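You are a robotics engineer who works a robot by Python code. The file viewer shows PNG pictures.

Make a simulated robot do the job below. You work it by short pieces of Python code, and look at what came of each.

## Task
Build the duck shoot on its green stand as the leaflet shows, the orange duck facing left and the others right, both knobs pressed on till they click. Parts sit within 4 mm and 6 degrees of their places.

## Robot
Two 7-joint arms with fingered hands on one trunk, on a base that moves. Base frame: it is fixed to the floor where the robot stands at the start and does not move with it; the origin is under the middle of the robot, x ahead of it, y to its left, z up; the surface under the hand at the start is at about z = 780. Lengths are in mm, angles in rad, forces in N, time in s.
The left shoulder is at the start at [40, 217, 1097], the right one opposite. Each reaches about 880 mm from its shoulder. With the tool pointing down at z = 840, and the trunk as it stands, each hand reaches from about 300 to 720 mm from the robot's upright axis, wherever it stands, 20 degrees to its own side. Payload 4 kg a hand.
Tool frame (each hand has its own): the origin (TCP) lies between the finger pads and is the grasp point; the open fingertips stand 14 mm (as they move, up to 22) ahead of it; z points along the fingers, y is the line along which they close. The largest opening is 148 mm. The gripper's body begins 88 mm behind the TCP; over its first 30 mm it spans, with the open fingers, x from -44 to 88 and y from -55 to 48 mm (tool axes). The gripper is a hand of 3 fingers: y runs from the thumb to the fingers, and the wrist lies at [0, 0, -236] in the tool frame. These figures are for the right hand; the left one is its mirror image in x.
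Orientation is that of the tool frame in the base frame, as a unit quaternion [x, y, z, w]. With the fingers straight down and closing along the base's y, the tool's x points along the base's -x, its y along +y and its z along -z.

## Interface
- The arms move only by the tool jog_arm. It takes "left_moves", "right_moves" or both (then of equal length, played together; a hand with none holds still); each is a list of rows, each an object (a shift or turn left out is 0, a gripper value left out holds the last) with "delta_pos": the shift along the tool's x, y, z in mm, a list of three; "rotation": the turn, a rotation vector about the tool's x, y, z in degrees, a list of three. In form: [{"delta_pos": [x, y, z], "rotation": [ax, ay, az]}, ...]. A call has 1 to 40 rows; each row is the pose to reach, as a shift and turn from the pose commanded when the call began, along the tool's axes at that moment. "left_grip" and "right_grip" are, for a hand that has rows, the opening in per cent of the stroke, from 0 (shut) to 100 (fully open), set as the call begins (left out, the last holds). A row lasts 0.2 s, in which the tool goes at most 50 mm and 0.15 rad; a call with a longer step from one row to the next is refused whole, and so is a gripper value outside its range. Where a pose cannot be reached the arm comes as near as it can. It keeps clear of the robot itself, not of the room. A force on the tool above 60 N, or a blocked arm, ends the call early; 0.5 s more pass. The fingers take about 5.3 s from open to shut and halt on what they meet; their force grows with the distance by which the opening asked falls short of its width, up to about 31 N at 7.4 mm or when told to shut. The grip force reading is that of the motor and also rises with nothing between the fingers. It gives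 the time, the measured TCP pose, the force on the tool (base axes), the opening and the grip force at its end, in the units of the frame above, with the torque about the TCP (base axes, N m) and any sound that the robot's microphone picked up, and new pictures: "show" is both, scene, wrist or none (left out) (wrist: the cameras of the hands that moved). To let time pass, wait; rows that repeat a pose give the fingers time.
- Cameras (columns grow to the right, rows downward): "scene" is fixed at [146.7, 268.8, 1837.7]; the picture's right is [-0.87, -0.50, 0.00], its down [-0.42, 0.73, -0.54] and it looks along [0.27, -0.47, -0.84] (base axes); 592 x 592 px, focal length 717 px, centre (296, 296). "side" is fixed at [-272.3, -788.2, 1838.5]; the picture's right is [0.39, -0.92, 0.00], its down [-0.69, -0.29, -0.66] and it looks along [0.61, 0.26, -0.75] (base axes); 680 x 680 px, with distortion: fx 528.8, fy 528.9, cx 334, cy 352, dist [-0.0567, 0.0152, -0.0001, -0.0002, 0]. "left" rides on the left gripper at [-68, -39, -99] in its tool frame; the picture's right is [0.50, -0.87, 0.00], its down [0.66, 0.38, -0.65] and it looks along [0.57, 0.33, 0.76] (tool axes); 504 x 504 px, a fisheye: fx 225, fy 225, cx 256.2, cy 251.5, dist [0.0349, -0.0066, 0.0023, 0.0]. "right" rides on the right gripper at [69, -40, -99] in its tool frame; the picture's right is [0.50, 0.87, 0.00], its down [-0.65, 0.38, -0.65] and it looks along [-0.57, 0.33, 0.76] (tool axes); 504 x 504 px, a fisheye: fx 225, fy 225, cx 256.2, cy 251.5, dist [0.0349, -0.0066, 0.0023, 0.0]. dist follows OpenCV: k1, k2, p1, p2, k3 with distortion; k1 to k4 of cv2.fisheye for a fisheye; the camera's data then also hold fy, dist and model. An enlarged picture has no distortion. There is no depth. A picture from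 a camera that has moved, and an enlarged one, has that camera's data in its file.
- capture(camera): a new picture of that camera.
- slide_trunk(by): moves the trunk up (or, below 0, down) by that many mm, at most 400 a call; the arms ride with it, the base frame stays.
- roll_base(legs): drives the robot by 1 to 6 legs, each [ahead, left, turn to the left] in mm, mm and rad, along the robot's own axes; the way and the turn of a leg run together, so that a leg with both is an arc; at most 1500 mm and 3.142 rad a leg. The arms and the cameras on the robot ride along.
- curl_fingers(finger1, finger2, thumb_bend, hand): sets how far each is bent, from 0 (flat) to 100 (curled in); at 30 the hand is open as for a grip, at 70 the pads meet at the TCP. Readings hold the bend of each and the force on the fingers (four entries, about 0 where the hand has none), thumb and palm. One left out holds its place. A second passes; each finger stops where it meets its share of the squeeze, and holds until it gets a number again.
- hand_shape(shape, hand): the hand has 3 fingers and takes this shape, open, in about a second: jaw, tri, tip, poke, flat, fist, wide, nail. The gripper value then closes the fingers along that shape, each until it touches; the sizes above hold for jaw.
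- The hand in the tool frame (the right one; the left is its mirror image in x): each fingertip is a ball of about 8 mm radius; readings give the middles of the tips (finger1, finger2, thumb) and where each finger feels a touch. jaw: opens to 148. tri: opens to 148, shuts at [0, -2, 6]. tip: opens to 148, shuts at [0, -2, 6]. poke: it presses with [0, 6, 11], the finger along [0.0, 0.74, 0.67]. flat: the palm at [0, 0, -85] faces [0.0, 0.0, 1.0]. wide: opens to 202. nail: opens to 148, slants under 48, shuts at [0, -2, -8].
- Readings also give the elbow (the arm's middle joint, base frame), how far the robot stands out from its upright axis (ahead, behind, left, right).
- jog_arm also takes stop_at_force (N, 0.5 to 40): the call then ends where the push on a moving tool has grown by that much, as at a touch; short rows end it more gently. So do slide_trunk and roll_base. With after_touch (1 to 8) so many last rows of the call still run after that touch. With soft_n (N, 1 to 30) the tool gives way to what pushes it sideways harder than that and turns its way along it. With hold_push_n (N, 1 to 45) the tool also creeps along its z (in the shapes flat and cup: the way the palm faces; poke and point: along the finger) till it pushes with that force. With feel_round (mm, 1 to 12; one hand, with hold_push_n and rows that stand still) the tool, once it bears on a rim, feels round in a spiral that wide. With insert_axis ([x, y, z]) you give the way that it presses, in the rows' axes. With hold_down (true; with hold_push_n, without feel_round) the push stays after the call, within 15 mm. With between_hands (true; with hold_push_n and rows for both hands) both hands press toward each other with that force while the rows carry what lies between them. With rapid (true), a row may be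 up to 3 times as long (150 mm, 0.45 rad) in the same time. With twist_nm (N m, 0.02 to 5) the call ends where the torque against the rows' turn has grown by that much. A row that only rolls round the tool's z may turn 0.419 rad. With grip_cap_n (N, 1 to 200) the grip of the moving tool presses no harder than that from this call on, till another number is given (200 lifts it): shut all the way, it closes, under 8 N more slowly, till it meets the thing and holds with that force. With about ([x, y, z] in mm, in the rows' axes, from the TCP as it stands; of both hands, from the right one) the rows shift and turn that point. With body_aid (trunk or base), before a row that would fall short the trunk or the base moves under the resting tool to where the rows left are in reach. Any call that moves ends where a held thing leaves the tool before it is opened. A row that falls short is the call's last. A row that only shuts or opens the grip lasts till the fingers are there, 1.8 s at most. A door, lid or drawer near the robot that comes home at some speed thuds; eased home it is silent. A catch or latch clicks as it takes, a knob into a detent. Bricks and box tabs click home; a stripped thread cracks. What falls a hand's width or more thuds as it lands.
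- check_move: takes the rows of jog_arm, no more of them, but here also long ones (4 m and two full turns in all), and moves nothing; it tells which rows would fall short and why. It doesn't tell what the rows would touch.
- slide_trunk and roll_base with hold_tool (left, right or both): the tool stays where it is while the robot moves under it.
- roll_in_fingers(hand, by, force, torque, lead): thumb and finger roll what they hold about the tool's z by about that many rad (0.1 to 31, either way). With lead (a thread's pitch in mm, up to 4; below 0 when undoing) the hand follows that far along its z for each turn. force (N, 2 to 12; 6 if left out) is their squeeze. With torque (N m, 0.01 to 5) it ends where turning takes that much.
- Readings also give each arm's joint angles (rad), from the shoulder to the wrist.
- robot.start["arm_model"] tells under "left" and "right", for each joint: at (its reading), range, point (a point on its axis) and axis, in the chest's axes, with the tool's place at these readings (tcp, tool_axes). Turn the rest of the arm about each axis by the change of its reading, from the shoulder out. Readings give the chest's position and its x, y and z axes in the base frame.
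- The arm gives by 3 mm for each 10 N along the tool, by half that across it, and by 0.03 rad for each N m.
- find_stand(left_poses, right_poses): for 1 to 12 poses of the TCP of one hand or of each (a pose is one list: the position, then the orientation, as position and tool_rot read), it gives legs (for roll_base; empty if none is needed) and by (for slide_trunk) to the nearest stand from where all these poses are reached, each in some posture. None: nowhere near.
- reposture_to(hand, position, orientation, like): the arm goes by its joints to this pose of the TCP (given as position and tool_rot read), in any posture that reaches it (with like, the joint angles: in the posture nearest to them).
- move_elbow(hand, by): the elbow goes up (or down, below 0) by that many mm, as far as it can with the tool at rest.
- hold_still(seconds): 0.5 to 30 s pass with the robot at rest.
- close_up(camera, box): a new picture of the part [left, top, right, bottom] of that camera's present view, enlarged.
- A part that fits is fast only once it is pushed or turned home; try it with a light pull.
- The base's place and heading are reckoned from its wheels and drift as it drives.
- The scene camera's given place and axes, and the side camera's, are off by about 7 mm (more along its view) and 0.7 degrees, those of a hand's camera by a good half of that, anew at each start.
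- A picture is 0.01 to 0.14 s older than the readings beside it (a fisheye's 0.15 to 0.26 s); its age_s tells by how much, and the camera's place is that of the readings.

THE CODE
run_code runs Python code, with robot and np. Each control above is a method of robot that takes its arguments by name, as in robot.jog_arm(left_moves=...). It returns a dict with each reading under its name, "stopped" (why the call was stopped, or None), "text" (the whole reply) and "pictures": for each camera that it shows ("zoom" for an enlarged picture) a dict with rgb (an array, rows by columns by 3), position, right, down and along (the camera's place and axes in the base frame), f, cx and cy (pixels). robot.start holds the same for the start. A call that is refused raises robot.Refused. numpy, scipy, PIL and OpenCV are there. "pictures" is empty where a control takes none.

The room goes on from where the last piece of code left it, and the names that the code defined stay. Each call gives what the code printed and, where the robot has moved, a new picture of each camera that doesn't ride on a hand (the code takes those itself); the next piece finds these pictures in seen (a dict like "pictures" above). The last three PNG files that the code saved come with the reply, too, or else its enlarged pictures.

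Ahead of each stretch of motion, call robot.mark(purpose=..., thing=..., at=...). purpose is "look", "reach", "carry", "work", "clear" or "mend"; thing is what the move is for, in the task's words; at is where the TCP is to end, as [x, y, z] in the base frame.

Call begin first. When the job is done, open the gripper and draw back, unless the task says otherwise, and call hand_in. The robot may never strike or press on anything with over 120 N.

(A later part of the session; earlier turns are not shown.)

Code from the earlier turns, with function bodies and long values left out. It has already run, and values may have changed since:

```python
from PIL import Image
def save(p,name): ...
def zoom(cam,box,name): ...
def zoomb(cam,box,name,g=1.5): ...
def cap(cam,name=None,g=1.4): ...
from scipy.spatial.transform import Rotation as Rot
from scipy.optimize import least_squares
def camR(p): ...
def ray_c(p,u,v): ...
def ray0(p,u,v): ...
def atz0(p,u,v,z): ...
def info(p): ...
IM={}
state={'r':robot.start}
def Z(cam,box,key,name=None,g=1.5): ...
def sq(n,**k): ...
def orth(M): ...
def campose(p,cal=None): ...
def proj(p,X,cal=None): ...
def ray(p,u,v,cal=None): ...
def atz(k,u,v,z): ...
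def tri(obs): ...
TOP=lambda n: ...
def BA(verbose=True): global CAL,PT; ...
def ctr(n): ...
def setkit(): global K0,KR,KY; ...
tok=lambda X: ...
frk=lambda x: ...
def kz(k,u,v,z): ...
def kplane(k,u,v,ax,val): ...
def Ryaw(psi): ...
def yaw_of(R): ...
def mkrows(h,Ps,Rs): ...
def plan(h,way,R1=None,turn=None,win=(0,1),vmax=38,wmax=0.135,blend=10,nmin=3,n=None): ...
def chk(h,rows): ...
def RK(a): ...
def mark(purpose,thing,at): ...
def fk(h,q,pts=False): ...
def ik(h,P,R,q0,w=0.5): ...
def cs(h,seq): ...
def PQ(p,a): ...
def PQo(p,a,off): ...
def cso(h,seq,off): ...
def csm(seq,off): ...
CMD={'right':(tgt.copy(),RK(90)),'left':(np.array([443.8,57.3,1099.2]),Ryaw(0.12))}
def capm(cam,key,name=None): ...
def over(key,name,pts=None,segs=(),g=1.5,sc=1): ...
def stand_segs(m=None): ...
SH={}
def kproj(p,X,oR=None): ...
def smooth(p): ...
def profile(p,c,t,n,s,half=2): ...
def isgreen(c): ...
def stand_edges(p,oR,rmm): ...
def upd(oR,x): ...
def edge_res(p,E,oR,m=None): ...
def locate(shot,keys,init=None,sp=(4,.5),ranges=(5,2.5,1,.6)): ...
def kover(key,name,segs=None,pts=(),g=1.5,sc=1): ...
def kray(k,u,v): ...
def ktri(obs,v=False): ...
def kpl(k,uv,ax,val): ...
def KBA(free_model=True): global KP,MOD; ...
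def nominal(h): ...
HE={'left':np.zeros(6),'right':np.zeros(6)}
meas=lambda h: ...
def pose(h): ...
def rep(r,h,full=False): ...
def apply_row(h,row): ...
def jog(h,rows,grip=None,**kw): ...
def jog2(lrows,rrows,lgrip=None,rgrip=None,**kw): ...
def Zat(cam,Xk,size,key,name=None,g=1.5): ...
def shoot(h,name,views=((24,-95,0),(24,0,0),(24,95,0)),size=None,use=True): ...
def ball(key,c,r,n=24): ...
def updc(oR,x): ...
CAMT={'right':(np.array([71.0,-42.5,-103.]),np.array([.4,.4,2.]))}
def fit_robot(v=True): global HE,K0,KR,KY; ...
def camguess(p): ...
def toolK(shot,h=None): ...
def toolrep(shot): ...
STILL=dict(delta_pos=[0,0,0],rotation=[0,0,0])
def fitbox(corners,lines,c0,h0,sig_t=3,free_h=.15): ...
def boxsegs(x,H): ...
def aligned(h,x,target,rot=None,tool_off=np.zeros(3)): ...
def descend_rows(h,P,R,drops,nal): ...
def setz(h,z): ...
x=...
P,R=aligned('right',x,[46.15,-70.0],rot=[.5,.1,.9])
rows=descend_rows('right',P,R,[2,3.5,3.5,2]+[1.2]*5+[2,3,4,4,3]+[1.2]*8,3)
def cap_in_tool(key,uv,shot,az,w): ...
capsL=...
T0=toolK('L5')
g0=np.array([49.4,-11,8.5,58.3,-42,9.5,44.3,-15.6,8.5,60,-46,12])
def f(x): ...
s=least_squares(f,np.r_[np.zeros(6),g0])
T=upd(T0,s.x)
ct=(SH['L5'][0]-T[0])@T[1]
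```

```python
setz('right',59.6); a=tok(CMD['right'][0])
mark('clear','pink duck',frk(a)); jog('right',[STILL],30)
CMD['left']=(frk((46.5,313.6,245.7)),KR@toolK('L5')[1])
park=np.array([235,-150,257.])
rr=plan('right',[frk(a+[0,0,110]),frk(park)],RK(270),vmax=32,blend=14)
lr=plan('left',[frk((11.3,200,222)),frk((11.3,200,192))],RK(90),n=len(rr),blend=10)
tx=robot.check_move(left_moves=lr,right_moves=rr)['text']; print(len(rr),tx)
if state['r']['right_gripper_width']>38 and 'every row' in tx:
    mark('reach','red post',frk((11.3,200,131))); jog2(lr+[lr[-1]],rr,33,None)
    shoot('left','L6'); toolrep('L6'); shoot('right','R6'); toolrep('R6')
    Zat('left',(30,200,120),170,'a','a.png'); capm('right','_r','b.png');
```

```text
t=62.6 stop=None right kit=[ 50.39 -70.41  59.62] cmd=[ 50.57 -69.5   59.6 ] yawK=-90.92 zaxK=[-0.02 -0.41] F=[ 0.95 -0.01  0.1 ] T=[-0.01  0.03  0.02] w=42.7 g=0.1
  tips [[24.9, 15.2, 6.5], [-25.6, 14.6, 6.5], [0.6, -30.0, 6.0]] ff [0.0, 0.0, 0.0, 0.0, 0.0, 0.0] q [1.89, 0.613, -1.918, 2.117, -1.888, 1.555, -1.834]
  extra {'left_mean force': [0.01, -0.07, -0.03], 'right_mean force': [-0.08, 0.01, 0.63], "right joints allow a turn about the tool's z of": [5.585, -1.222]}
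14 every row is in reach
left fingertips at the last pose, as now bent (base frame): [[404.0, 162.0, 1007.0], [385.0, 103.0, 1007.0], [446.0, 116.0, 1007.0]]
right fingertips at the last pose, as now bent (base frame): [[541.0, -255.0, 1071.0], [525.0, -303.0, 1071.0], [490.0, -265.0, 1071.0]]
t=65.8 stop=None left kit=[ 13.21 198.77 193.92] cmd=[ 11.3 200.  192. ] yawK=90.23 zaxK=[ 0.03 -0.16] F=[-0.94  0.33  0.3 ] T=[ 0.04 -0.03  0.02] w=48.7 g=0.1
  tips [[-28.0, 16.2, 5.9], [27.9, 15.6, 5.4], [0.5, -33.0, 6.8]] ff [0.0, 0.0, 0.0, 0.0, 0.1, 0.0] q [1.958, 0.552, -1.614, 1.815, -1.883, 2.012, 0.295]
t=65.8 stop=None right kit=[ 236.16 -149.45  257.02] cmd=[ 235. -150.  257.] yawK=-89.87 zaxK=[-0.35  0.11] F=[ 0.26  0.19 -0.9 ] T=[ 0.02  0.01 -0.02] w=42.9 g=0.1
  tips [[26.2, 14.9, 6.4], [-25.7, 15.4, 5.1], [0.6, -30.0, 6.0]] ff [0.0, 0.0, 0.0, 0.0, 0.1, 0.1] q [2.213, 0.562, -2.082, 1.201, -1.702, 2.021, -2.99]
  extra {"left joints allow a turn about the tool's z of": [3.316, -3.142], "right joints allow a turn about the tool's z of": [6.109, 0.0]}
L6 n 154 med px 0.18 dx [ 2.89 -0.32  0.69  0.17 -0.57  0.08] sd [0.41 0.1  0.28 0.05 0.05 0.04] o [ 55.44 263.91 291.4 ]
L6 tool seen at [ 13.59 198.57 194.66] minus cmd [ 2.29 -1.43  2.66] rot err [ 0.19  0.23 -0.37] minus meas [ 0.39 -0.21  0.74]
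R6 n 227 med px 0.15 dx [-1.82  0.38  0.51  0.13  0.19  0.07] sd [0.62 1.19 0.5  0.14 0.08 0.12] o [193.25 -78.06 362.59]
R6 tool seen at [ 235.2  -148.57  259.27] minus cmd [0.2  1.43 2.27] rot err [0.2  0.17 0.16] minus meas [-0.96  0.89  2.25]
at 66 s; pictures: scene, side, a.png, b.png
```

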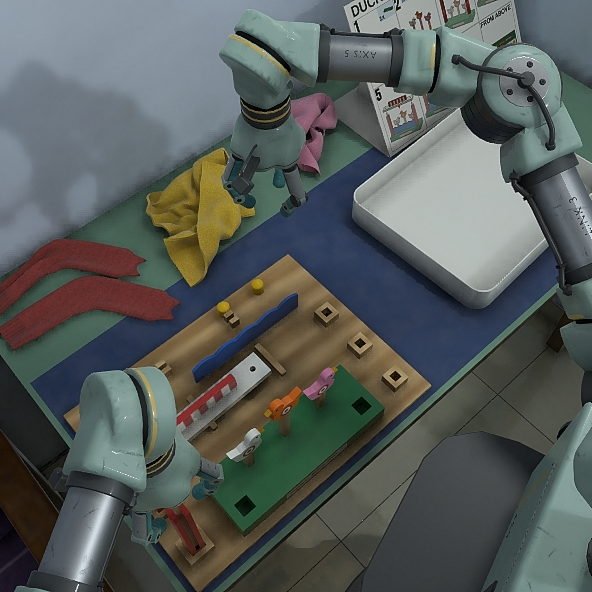

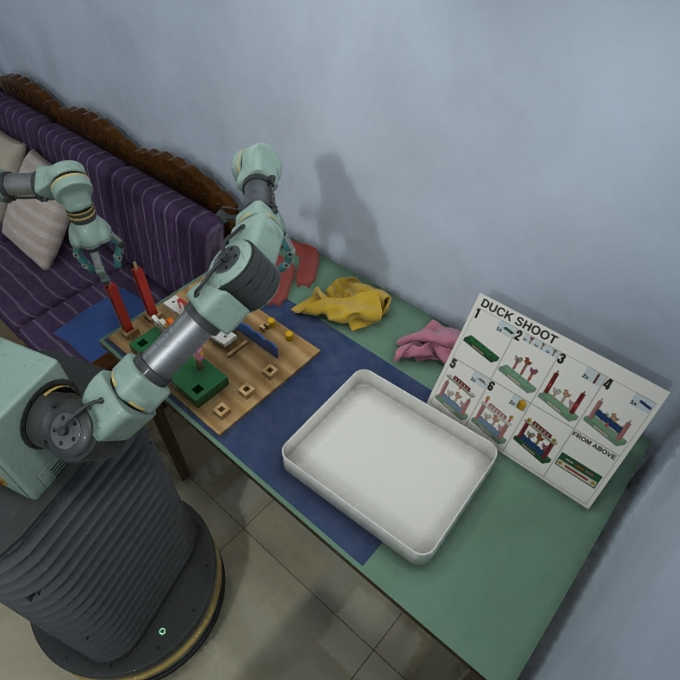

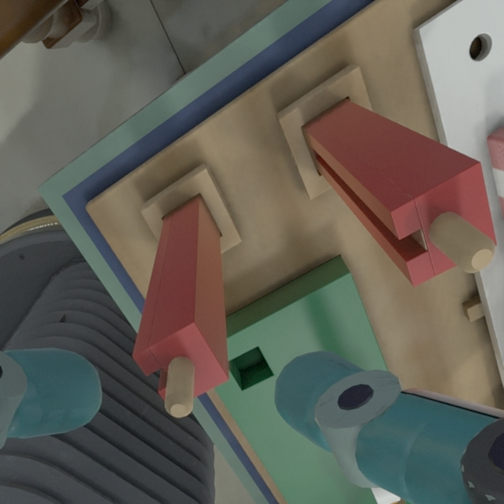

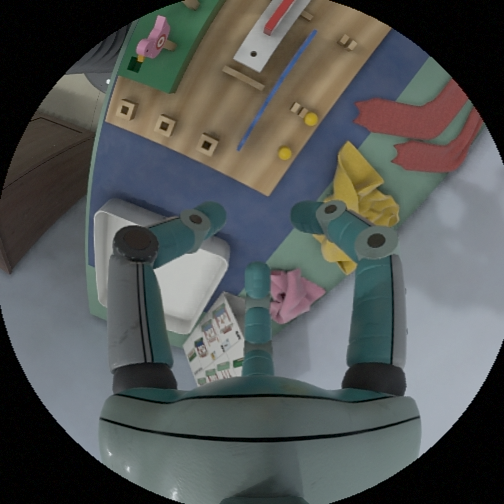

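```python
print(kpl('a',(179,409),2,169),kpl('a',(194,320),2,144.7),kpl('a',(229,380),2,144.7),kpl('a',(133,357),2,144.7),'A',kpl('a',(482,257),2,169),kpl('a',(479,160),2,144.7),kpl('a',(391,212),2,144.7),kpl('a',(414,286),2,144.7))
CMD['left']=(frk((13.5,198.6,194.4)),CMD['left'][1])
g=np.array([11.2,199.9,130.]); mark('reach','red post',frk(g))
jog('left',plan('left',[frk(g+[0,0,40]),frk(g)],RK(90.2),vmax=20,blend=5))
r=jog('left',[STILL]*2,0,grip_cap_n=18)
Z('left',[170,130,340,300],'a','a.png'); Zat('side',(9,200,90),90,'c','c.png');
```

```text
[  9.82 200.12 169.  ] [ 20.7  211.19 144.7 ] [ 20.23 188.71 144.7 ] [ -1.59 210.44 144.7 ] A [ 90.02 200.2  169.  ] [100.67 211.2  144.7 ] [ 78.97 210.61 144.7 ] [ 78.97 188.95 144.7 ]
t=67.7 stop=None left kit=[  8.48 200.1  127.62] cmd=[ 11.2 199.9 130. ] yawK=90.23 zaxK=[-0.07 -0.09] F=[-0.03  0.1   0.1 ] T=[0.02 0.02 0.  ] w=48.7 g=0.0
  tips [[-28.0, 16.2, 5.9], [27.9, 15.6, 5.4], [0.5, -33.0, 6.8]] ff [0.1, 0.0, 0.0, 0.0, 0.0, 0.0] q [1.831, 0.579, -1.637, 1.908, -1.957, 1.909, 0.4]
  extra {"left joints allow a turn about the tool's z of": [3.316, -3.142]}
t=69.7 stop=None left kit=[  8.45 200.2  127.32] cmd=[ 11.2 199.9 130. ] yawK=90.23 zaxK=[-0.07 -0.09] F=[-0.44  0.07  0.5 ] T=[-0.01 -0.   -0.02] w=22.0 g=18.8
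  tips [[-15.4, 8.1, 3.0], [16.3, 7.3, 4.9], [-0.1, -13.0, 3.7]] ff [14.6, 14.6, 0.0, 0.0, 11.8, 0.1] q [1.829, 0.581, -1.637, 1.908, -1.957, 1.908, 0.4]
  extra {'left_mean force': [0.19, 0.07, 0.12], 'left_touch': [[-10.6, 8.3, 4.1], [10.9, 8.3, 5.4], [0.2, -8.0, 3.1]], 'right_mean force': [-0.03, 0.03, 0.35], "left joints allow a turn about the tool's z of": [3.316, -3.142]}
at 70 s; pictures: scene, side, a.png, c.png
```

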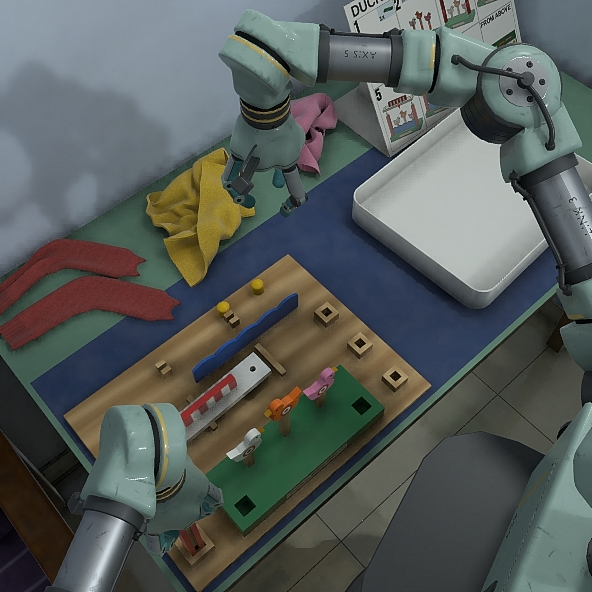

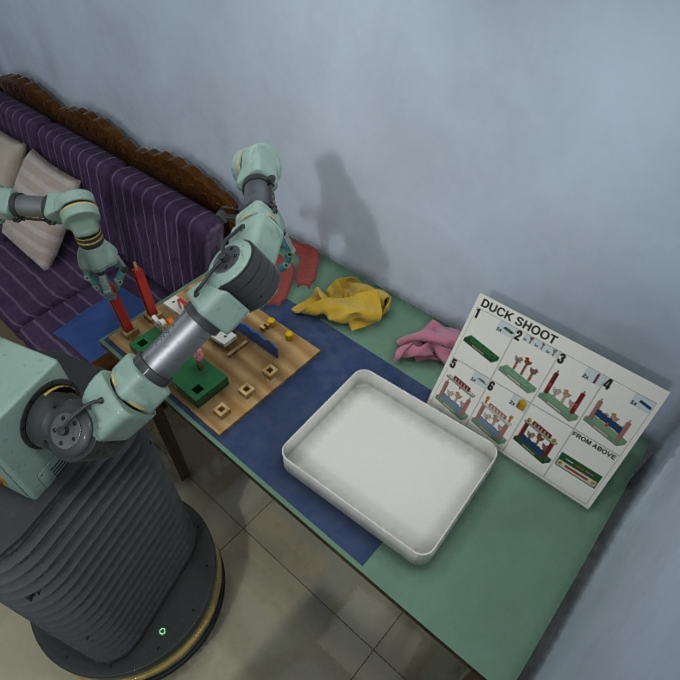

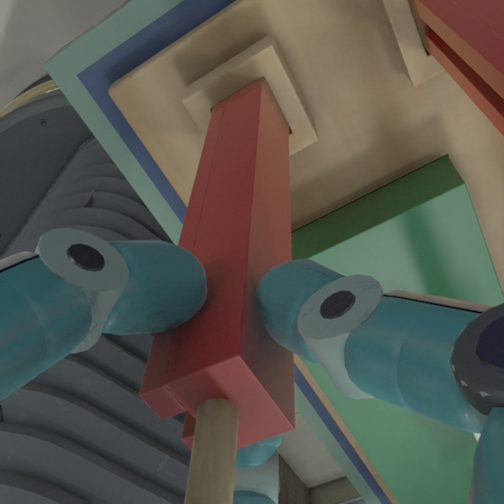

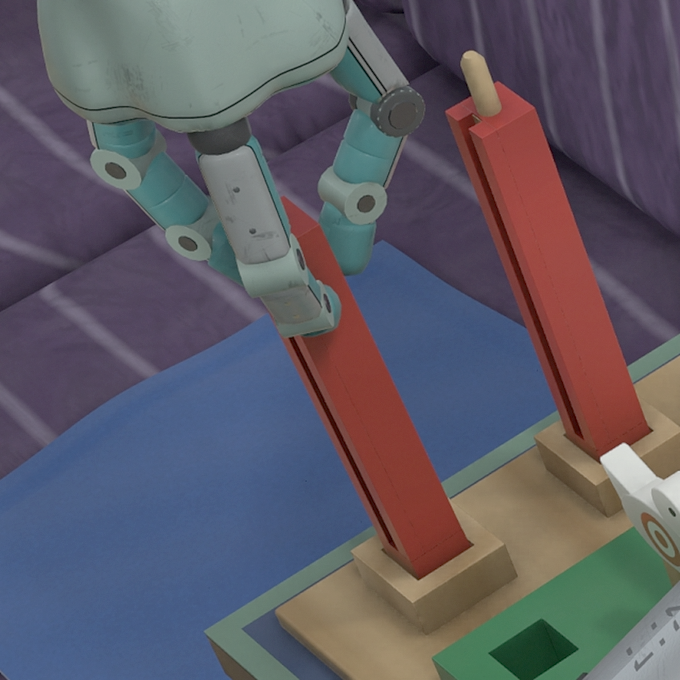

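```python
shoot('left','L7'); toolrep('L7'); IM['a']['shot']='L7'
H=173.6-3.5
x=fitbox([('a','bl',H,(239,357)),('a','br',H,(295,427)),('a','fl',H,(141,394))],[('a','bl',(262,84)),('a','fl',(212,113)),('a','br',(289,135)),('c','fl',(382,545)),('c','fr',(419,575)),('c','br',(469,541)),('c','br',(318,222)),('c','fl',(283,340))],[9,200,-25.5],11)
kover('c','c.png',boxsegs(x,H)); kover('a','a.png',boxsegs(x,H))
```

```text
L7 n 88 med px 0.12 dx [-0.28 -0.96  2.58  0.26 -0.32 -0.22] sd [0.9  0.18 0.28 0.1  0.15 0.12] o [ 50.76 266.36 225.99]
L7 tool seen at [  9.37 200.85 129.16] minus cmd [-1.83  0.95 -0.84] rot err [ 0.27  0.23 -0.16] minus meas [0.92 0.65 1.84]
bottom [ 10.18 201.17 -24.29] rot(deg about u,v,z) [ 0.79 -2.29 -0.31] half [11.] sd [0.38 0.76 0.62 0.3  0.18 0.45 0.08] res [ 0.17 -1.29 -0.62  0.46  0.51  0.95 -0.17  0.01 -0.12 -1.49  0.61  0.16 -0.51  1.13]
at 70 s; pictures: c.png, a.png
```

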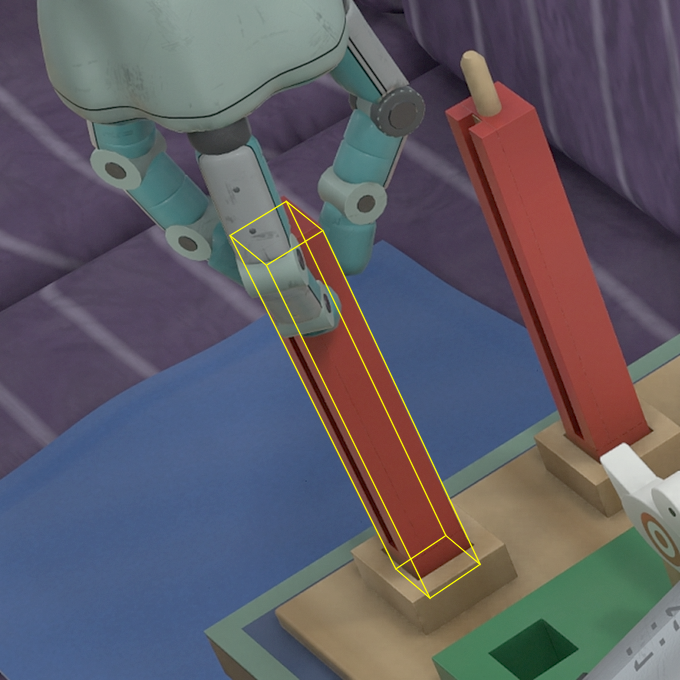

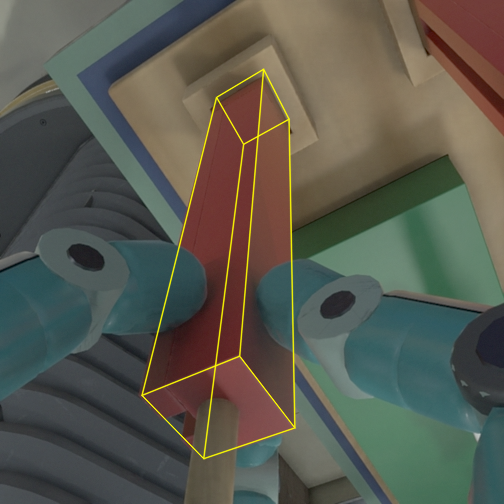

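```python
def hand_for(T,x,target,yaw):
    """T: tool pose (kit) when the part had pose x; returns the tool pose that stands the part upright at target, turned by yaw"""
    Q=Rot.from_euler('z',yaw,degrees=True).as_matrix()@Rot.from_rotvec(-np.radians(x[3:6])).as_matrix()
    return np.asarray(target,float)+Q@(T[0]-x[:3]),Q@T[1]
T=toolK('L7'); CMD['left']=(frk((9.6,200.4,128.8)),CMD['left'][1])
P,R=hand_for(T,x,[0,-115,15],-90); a=tok(CMD['left'][0]); print(P)
rows=plan('left',[frk(a+[-1,0,58]),frk(P+[0,0,20]),frk(P)],KR@R,win=(.2,.85),vmax=30,blend=8); tx=robot.check_move(left_moves=rows)['text']; print(len(rows),tx)
if 'every row' in tx:
    mark('carry','red post',frk(P-[0,0,36])); jog('left',rows+[rows[-1]]*2)
    shoot('left','L8',views=((24,-95,0),(24,0,0))); toolrep('L8'); shoot('right','R8',use=False)
    Zat('left',(0,-115,20),84,'a','a.png'); Zat('right',(0,-115,40),70,'b','b.png'); Zat('side',(0,-115,70),80,'c','c.png');
```

```text
[   1.8  -120.31  168.36]
20 every row is in reach
left fingertips at the last pose, as now bent (base frame): [[323.0, -172.0, 986.0], [293.0, -162.0, 985.0], [302.0, -187.0, 985.0]]
t=74.7 stop=None left kit=[   1.67 -118.84  169.62] cmd=[   1.8  -120.31  168.36] yawK=0.61 zaxK=[-0.25  2.28] F=[-0.48 -0.47 -0.7 ] T=[ 0.    0.   -0.03] w=21.5 g=17.7
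  tips [[-14.8, 9.6, 5.4], [16.1, 9.1, 4.8], [-0.1, -13.0, 3.7]] ff [18.4, 18.9, 0.0, 0.1, 6.1, 0.1] q [1.976, -0.25, -1.574, 1.494, -1.773, 1.868, -0.735]
  extra {'left_mean force': [-0.13, 0.04, -0.74], 'left_touch': [[-11.6, 9.3, 5.2], [11.3, 9.3, 4.3], [-0.4, -7.1, 4.8]], 'right_mean force': [-0.03, -0.1, -0.14], "left joints allow a turn about the tool's z of": [2.269, -4.189]}
L8 n 84 med px 0.12 dx [-1.65 -1.54  1.62  0.38 -0.27 -0.19] sd [0.68 0.24 0.26 0.14 0.05 0.05] o [  66.64 -164.93  264.67]
L8 tool seen at [   0.8  -120.43  169.46] minus cmd [-1.   -0.12  1.11] rot err [-0.09 -0.81  0.17] minus meas [-0.87 -1.59 -0.16]
R8 n 190 med px 0.16 dx [-0.45 -1.16  1.31  0.16  0.26  0.13] sd [0.63 1.37 0.49 0.15 0.09 0.14] o [194.96 -80.01 363.09]
at 75 s; pictures: scene, side, a.png, b.png, c.png
```

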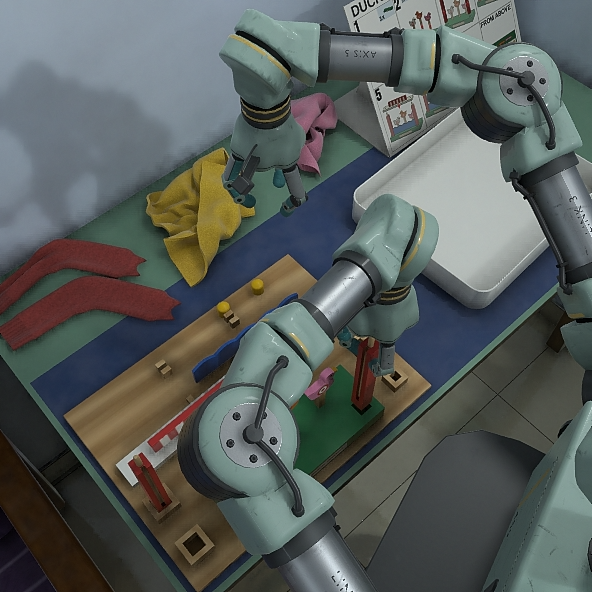

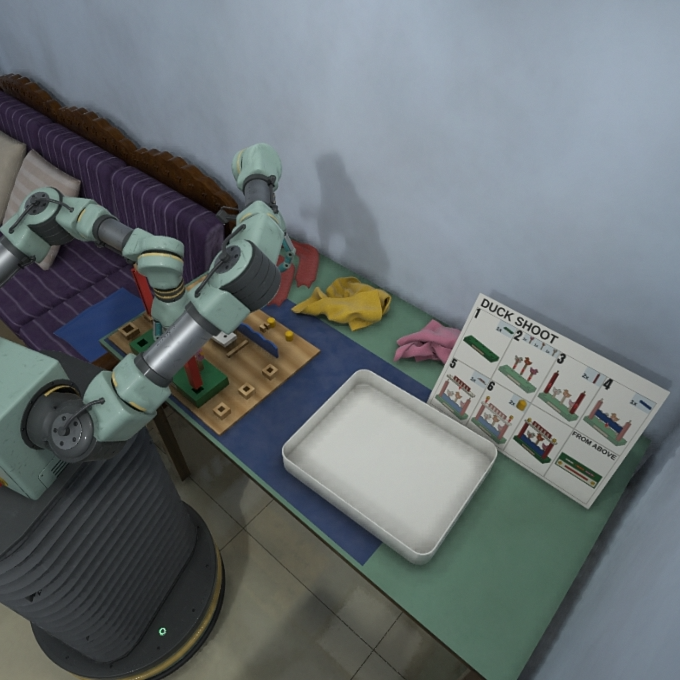

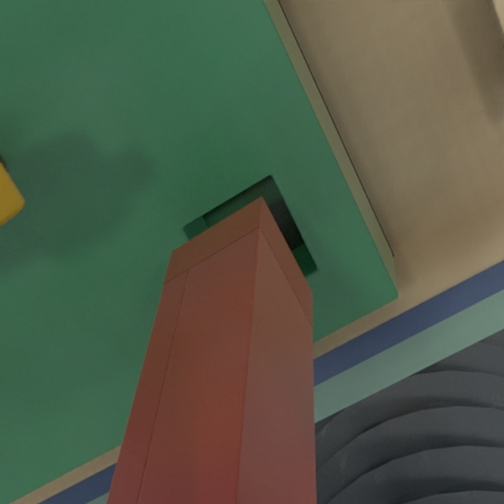

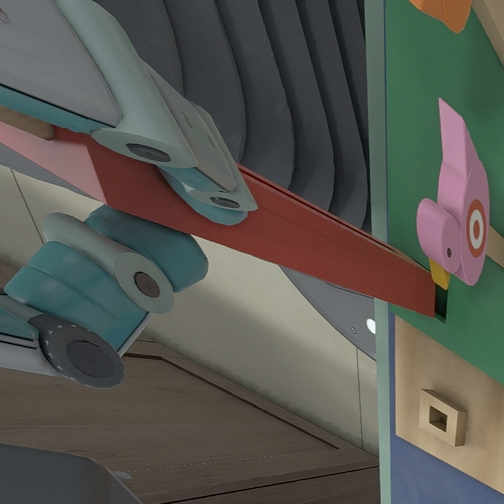

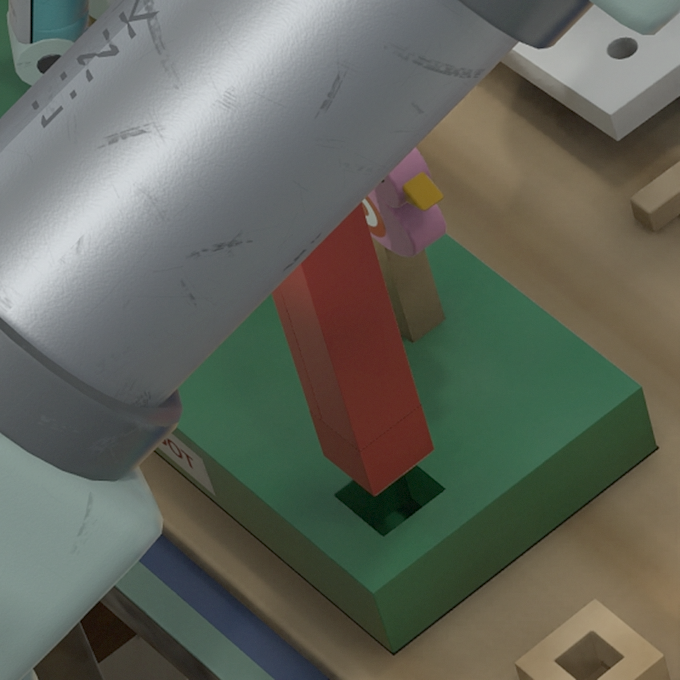

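```python
Zat('scene',(0,-115,70),90,'d','a.png')
x=fitbox([('a','br',0,(262,197)),('a','bl',0,(172,253)),('a','fr',0,(311,289)),('c','fr',0,(374,498)),('c','fl',0,(325,457)),('c','br',0,(435,451)),('b','br',0,(435,318))],[('a','bl',(107,500)),('a','br',(236,500)),('a','fr',(316,500)),('c','fl',(273,295)),('c','br',(363,206)),('b','br',(106,205))],[0,-115,15],11)
kover('d','b.png',boxsegs(x,170)+stand_segs()); kover('b','c.png',boxsegs(x,170))
```

```text
bottom [   0.82 -114.16   15.97] rot(deg about u,v,z) [0.98 0.42 1.16] half [10.86] sd [0.1  0.13 0.27 0.08 0.09 0.31 0.05] res [-0.96 -1.64  1.09 -2.46  0.03  0.42 -0.73 -0.87 -1.51  0.12 -2.35  0.13 -1.15 -0.96  0.3  -0.71  1.44  0.21 -0.53 -0.49]
at 75 s; pictures: a.png, b.png, c.png
```

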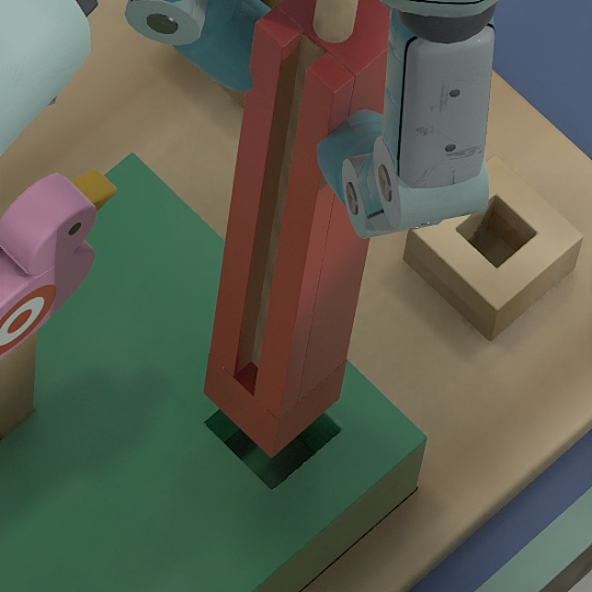

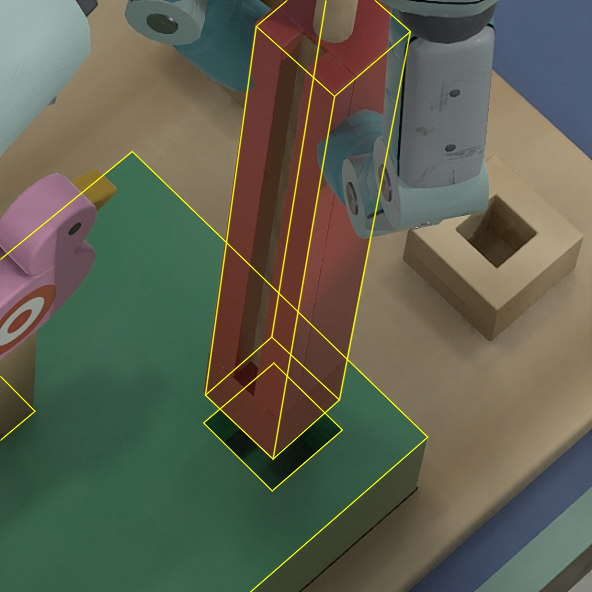

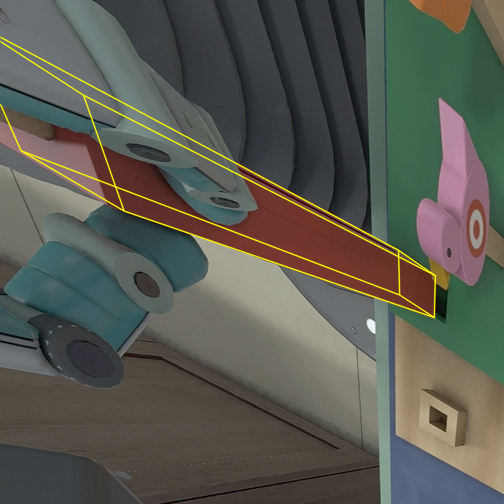

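```python
for H in(171,173,175):
  x=fitbox([('a','br',0,(262,197)),('a','bl',0,(172,253)),('a','fr',0,(311,289)),('c','fr',0,(374,498)),('c','fl',0,(325,457)),('c','br',0,(435,451)),('b','br',0,(435,318)),('d','bl',0,(204,393)),('d','fl',0,(272,458)),('d','fr',0,(340,398)),('d','bl',H,(257,23)),('d','fl',H,(335,91)),('b','br',H,(106,205))],[('a','bl',(107,500)),('a','br',(236,500)),('a','fr',(316,500)),('c','fl',(273,295)),('c','br',(363,206))],[0,-115,15],11)
  if H==173: xb=x
Z('left',[170,130,340,300],'e','a.png');
```

```text
bottom [   0.93 -114.33   17.08] rot(deg about u,v,z) [0.79 0.18 0.9 ] half [10.87] sd [0.08 0.08 0.13 0.04 0.04 0.23 0.04] res [-0.38 -0.84  1.01 -1.95  0.41  1.71 -1.07 -3.14 -1.59 -2.23 -2.44 -2.19 -2.05 -0.86  1.35 -1.38  0.71 -1.97 -0.47 -1.01  0.11  0.36  0.29  3.12  5.03 -1.05
  1.04  0.    1.22  0.96  1.03]
bottom [   0.91 -114.25   16.14] rot(deg about u,v,z) [0.81 0.22 1.09] half [10.91] sd [0.08 0.08 0.13 0.04 0.04 0.23 0.04] res [-0.69 -2.23  0.86 -2.96  0.42  0.27 -0.48 -1.11 -1.34 -0.2  -1.85 -0.4  -1.17 -0.65  0.72  0.78  0.48  0.17 -0.75  0.77 -0.05 -2.37  0.72  0.42  1.22 -2.18
  0.33 -0.7   1.37  1.17  0.66]
bottom [   0.89 -114.17   15.19] rot(deg about u,v,z) [0.84 0.25 1.27] half [10.94] sd [0.08 0.08 0.13 0.04 0.04 0.23 0.04] res [-1.   -3.63  0.72 -3.98  0.42 -1.18  0.12  0.95 -1.09  1.86 -1.25  1.41 -0.29 -0.44  0.08  2.97  0.24  2.33 -1.05  2.57 -0.21 -5.1   1.14 -2.28 -2.54 -3.26
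 -0.39 -1.4   1.53  1.37  0.27]
at 75 s; pictures: a.png
```

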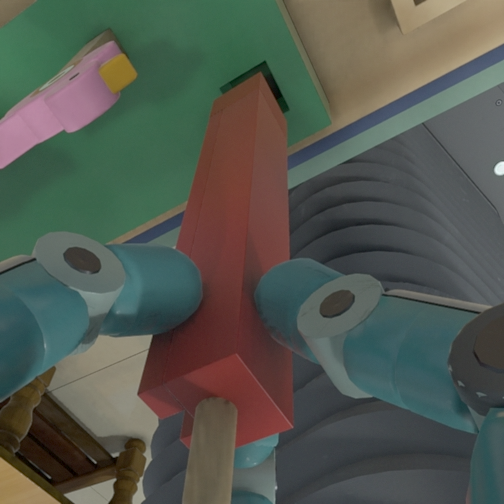

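```python
x=xb; P,R=aligned('left',x,[0,-115.0]); print(P)
mark('carry','red post',frk(P-[0,0,40]))
jog('left',descend_rows('left',P,R,[2,4,4,1.5,.5,0],3))
shoot('left','L9',views=((24,-95,0),(24,0,0))); toolrep('L9')
Zat('left',(0,-115,10),84,'a','a.png'); Zat('scene',(0,-115,70),90,'d','b.png'); Zat('side',(0,-115,50),80,'c','c.png');
```

```text
[   0.22 -118.92  168.43]
t=76.3 stop=None left kit=[   0.82 -118.48  157.82] cmd=[   0.22 -118.92  156.43] yawK=-0.56 zaxK=[-0.24  1.59] F=[ 0.01  0.95 -0.1 ] T=[-0.02  0.02  0.03] w=21.8 g=18.2
  tips [[-14.8, 9.6, 5.4], [16.1, 9.1, 4.8], [-0.1, -13.0, 3.7]] ff [18.8, 19.1, 0.0, 0.0, 4.2, 0.1] q [1.948, -0.241, -1.58, 1.518, -1.784, 1.841, -0.724]
  extra {'left_touch': [[-11.4, 8.8, 5.2], [10.8, 9.2, 5.3], [0.0, -6.9, 3.6]], "left joints allow a turn about the tool's z of": [2.269, -4.189]}
L9 n 76 med px 0.2 dx [-2.23  0.07  2.16  0.89 -0.32 -0.25] sd [1.28 0.56 0.54 0.29 0.08 0.07] o [  63.22 -163.68  254.64]
L9 tool seen at [  -1.31 -119.66  158.31] minus cmd [-1.52 -0.75  1.88] rot err [-0.26 -0.92  0.28] minus meas [-2.13 -1.18  0.49]
at 76 s; pictures: scene, side, a.png, b.png, c.png
```

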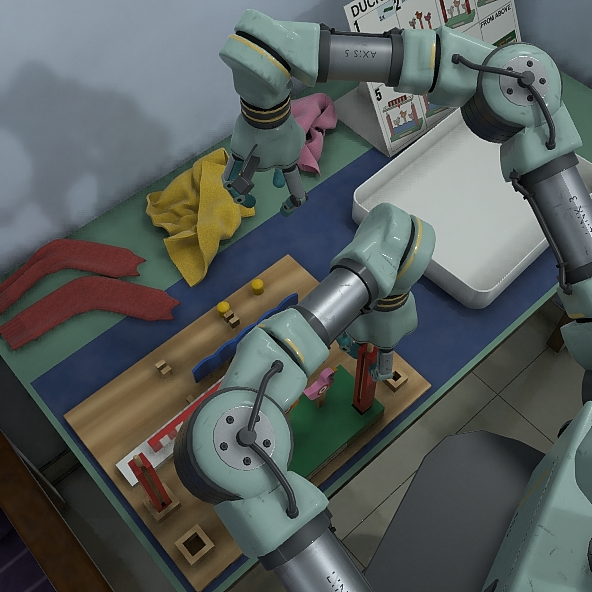

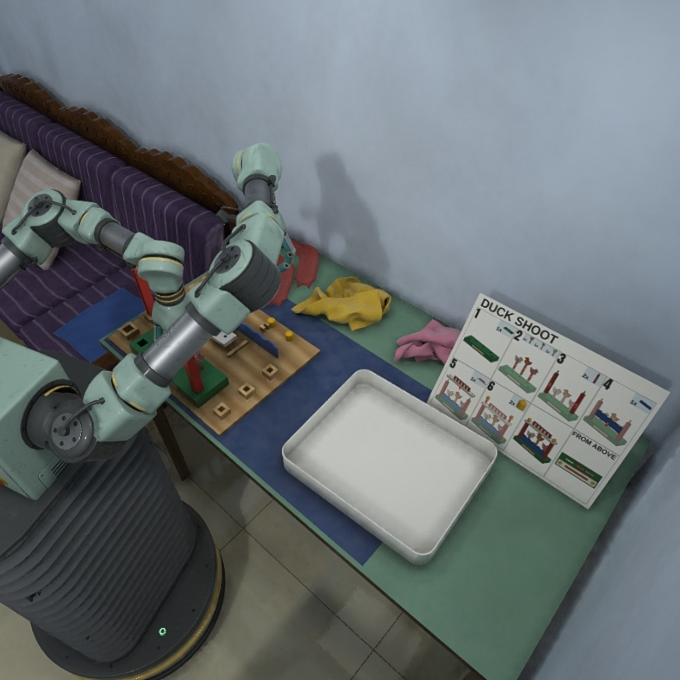

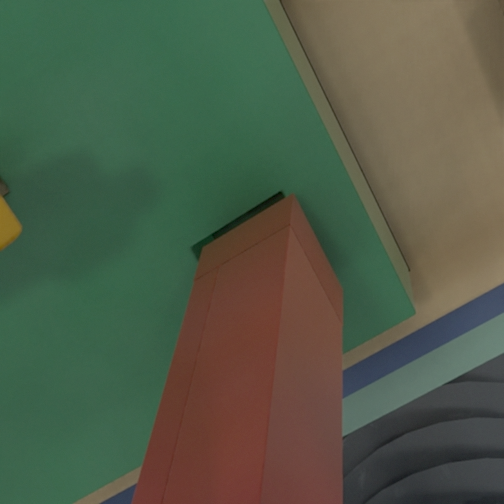

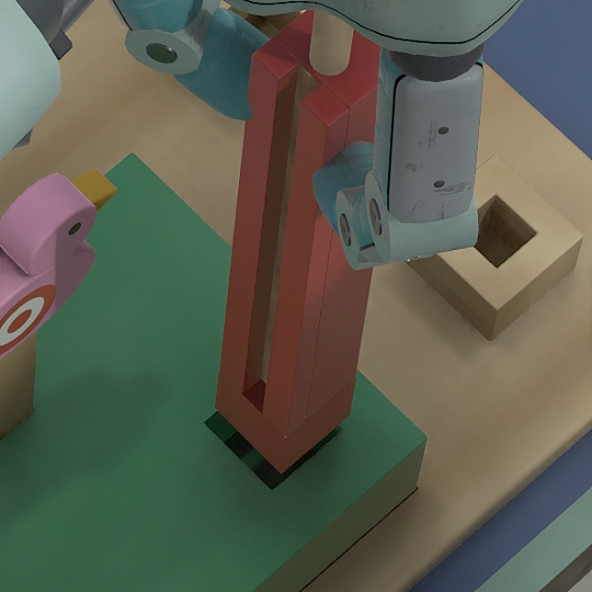

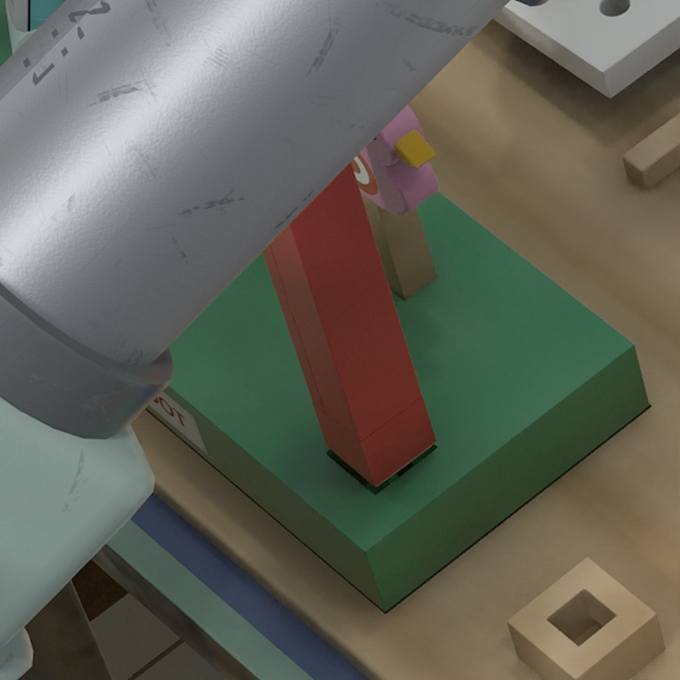

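```python
H=173
x=fitbox([('a','br',0,(293,194)),('a','bl',0,(202,248)),('a','fr',0,(342,287)),('c','fr',0,(377,488)),('c','fl',0,(328,448)),('c','br',0,(437,443)),('d','bl',0,(215,409)),('d','fl',0,(282,475)),('d','fr',0,(350,416)),('d','bl',H,(252,57)),('d','fl',H,(329,125))],[('a','bl',(133,500)),('a','br',(259,500)),('a','fr',(342,500)),('c','fl',(264,255)),('c','br',(352,167))],[0,-115,5],10.95)
```

```text
bottom [  -0.44 -117.61    4.37] rot(deg about u,v,z) [-0.65  0.31 -0.14] half [10.88] sd [0.08 0.08 0.18 0.06 0.05 0.23 0.04] res [-1.21 -1.34  1.42 -0.9  -1.07  0.3  -1.2   0.39 -0.13  0.53 -0.99  0.04  1.66  0.37  0.22 -0.75 -0.31 -0.14  1.52 -2.14  0.6   1.38 -2.06 -0.79  0.78  1.24
  0.72]
at 76 s; pictures: none, as the robot has not moved
```

```python
Z('left',[170,130,340,300],'e2')
A=IM['e']['rgb'].astype(float); B=IM['e2']['rgb'].astype(float)
def redmask(I): return (I[...,0]>1.6*I[...,1])&(I[...,0]>1.6*I[...,2])
im=np.zeros((504,504,3),np.uint8); im[...,0]=redmask(A)*255; im[...,1]=redmask(B)*255; Image.fromarray(im[40:460,100:340]).resize((480,840),0).save('a.png')
```

```text
at 76 s; pictures: a.png
```

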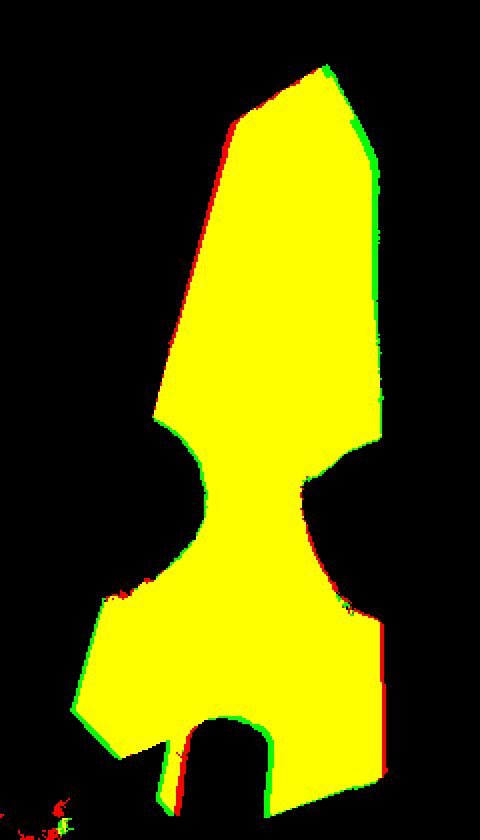

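```python
P,R=aligned('left',x,[0,-114.8],rot=[0,0,0]); print(P)
jog('left',descend_rows('left',P,R,[.7,.8,.7,.2,0],3))
def look_post(v):
    Zat('scene',(0,v,70),90,'d','b.png'); Zat('side',(0,v,50),80,'c','c.png')
    IM['e']=IM['e2']; Z('left',[170,130,340,300],'e2')
    im=np.zeros((504,504,3),np.uint8); im[...,0]=redmask(IM['e']['rgb'].astype(float))*255; im[...,1]=redmask(IM['e2']['rgb'].astype(float))*255; Image.fromarray(im[40:460,100:340]).resize((480,840),0).save('a.png')
look_post(-115)
```

```text
[   0.65 -116.11  156.43]
t=77.6 stop=None left kit=[   0.6  -116.14  155.62] cmd=[   0.65 -116.11  154.03] yawK=-0.56 zaxK=[-0.24  1.59] F=[-0.35  0.1  -0.2 ] T=[0.02 0.03 0.01] w=21.8 g=17.8
  tips [[-14.8, 9.6, 5.4], [16.1, 9.1, 4.8], [-0.1, -13.0, 3.7]] ff [18.8, 19.2, 0.0, 0.0, 4.3, 0.1] q [1.943, -0.234, -1.583, 1.529, -1.785, 1.836, -0.719]
  extra {'left_touch': [[-10.4, 8.9, 5.0], [11.1, 9.3, 4.9], [0.1, -7.9, 3.4]], "left joints allow a turn about the tool's z of": [2.269, -4.189]}
at 78 s; pictures: scene, side, b.png, c.png, a.png
```

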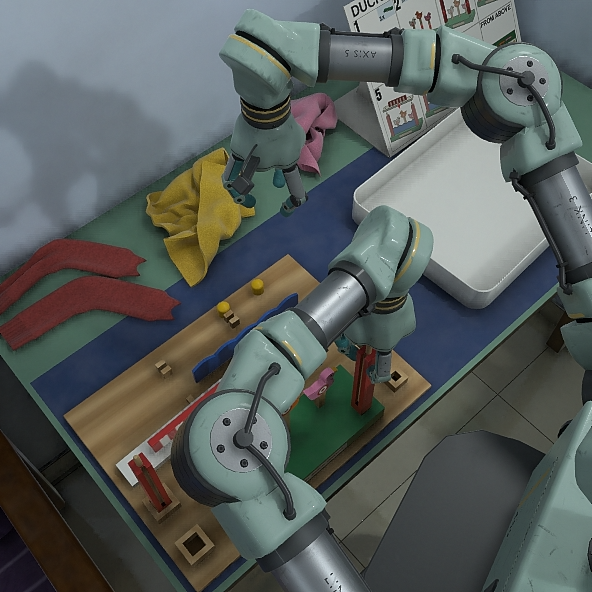

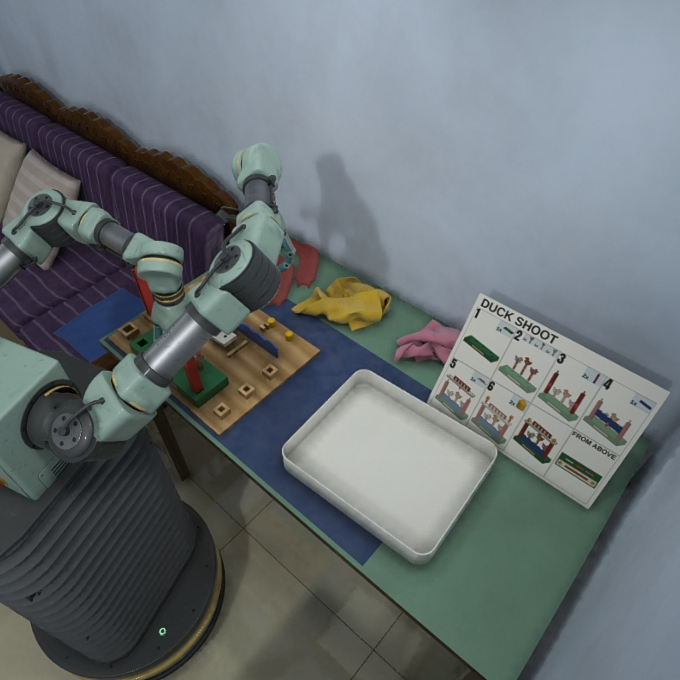

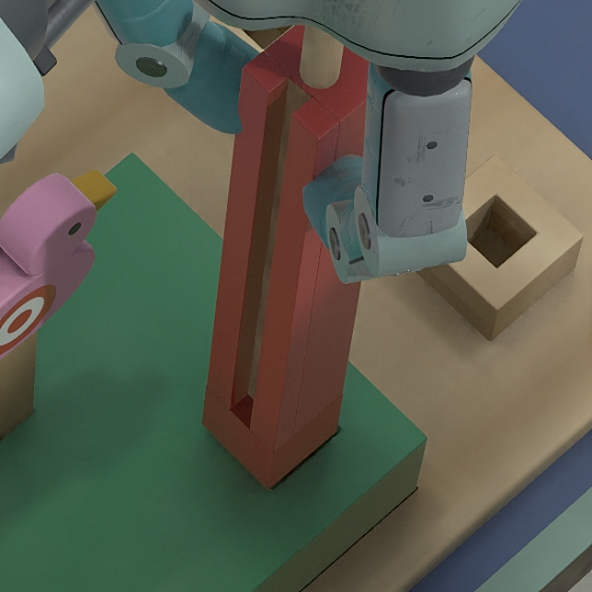

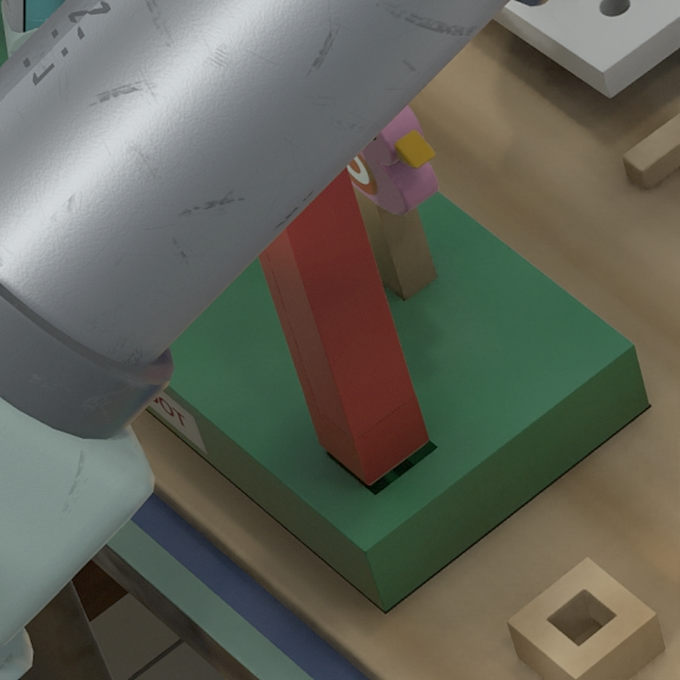

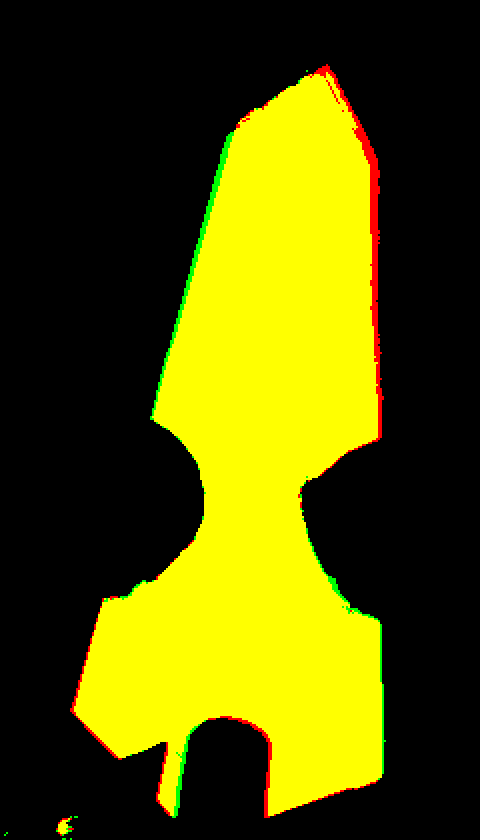

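```python
x=fitbox([('c','fr',0,(369,486)),('c','fl',0,(320,446)),('c','br',0,(430,441)),('d','bl',0,(202,422)),('d','fl',0,(269,488)),('d','fr',0,(337,428)),('d','bl',H,(242,69)),('d','fl',H,(319,138))],[('c','fl',(259,260)),('c','br',(346,171))],[0,-115,2],10.9)
```

```text
bottom [  -0.24 -113.76    2.33] rot(deg about u,v,z) [-0.31  0.26  0.1 ] half [10.93] sd [0.11 0.12 0.21 0.07 0.06 0.37 0.06] res [ 0.41 -0.5   1.08 -0.52 -0.38 -1.14  1.31  0.73  0.35 -0.17 -0.08  1.03  0.26 -1.07 -0.11  1.68  0.14 -1.44]
at 78 s; pictures: none, as the robot has not moved
```

```python
P,R=aligned('left',x,[0,-114.4],rot=[0,0,0]); z0=tok(CMD['left'][0])[2]
r=jog('left',descend_rows('left',P,R,[.4,.5,.6,.6,.6,.6,.8,1,1.5,2,3,4,4,3]+[1.2]*7,3),stop_at_force=3)
look_post(-115)
```

```text
t=81.7 stop=stopped in row 18 (left hand): the force on the tool changed by as much as was asked; the commanded pose now lies on the row's line, as far along as the tool got left kit=[   1.79 -117.23  131.82] cmd=[   0.9  -116.75  123.03] yawK=-0.32 zaxK=[-0.35  1.57] F=[-0.19 -0.06  1.8 ] T=[0.03 0.03 0.02] w=22.0 g=18.0
  tips [[-15.9, 9.2, 4.7], [15.9, 9.3, 3.2], [-0.1, -13.0, 3.7]] ff [19.5, 19.9, 0.1, 0.0, 4.4, 0.0] q [1.901, -0.241, -1.613, 1.543, -1.81, 1.799, -0.688]
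  extra {'left_touch': [[-11.0, 9.4, 3.9], [10.9, 10.2, 4.1], [0.0, -7.3, 4.4]], "left joints allow a turn about the tool's z of": [2.269, -4.189], 'stopped in row 18 (left hand)': "the force on the tool changed by as much as was asked; the commanded pose now lies on the row's line, as far along as the tool got"}
at 82 s; pictures: scene, side, b.png, c.png, a.png
```

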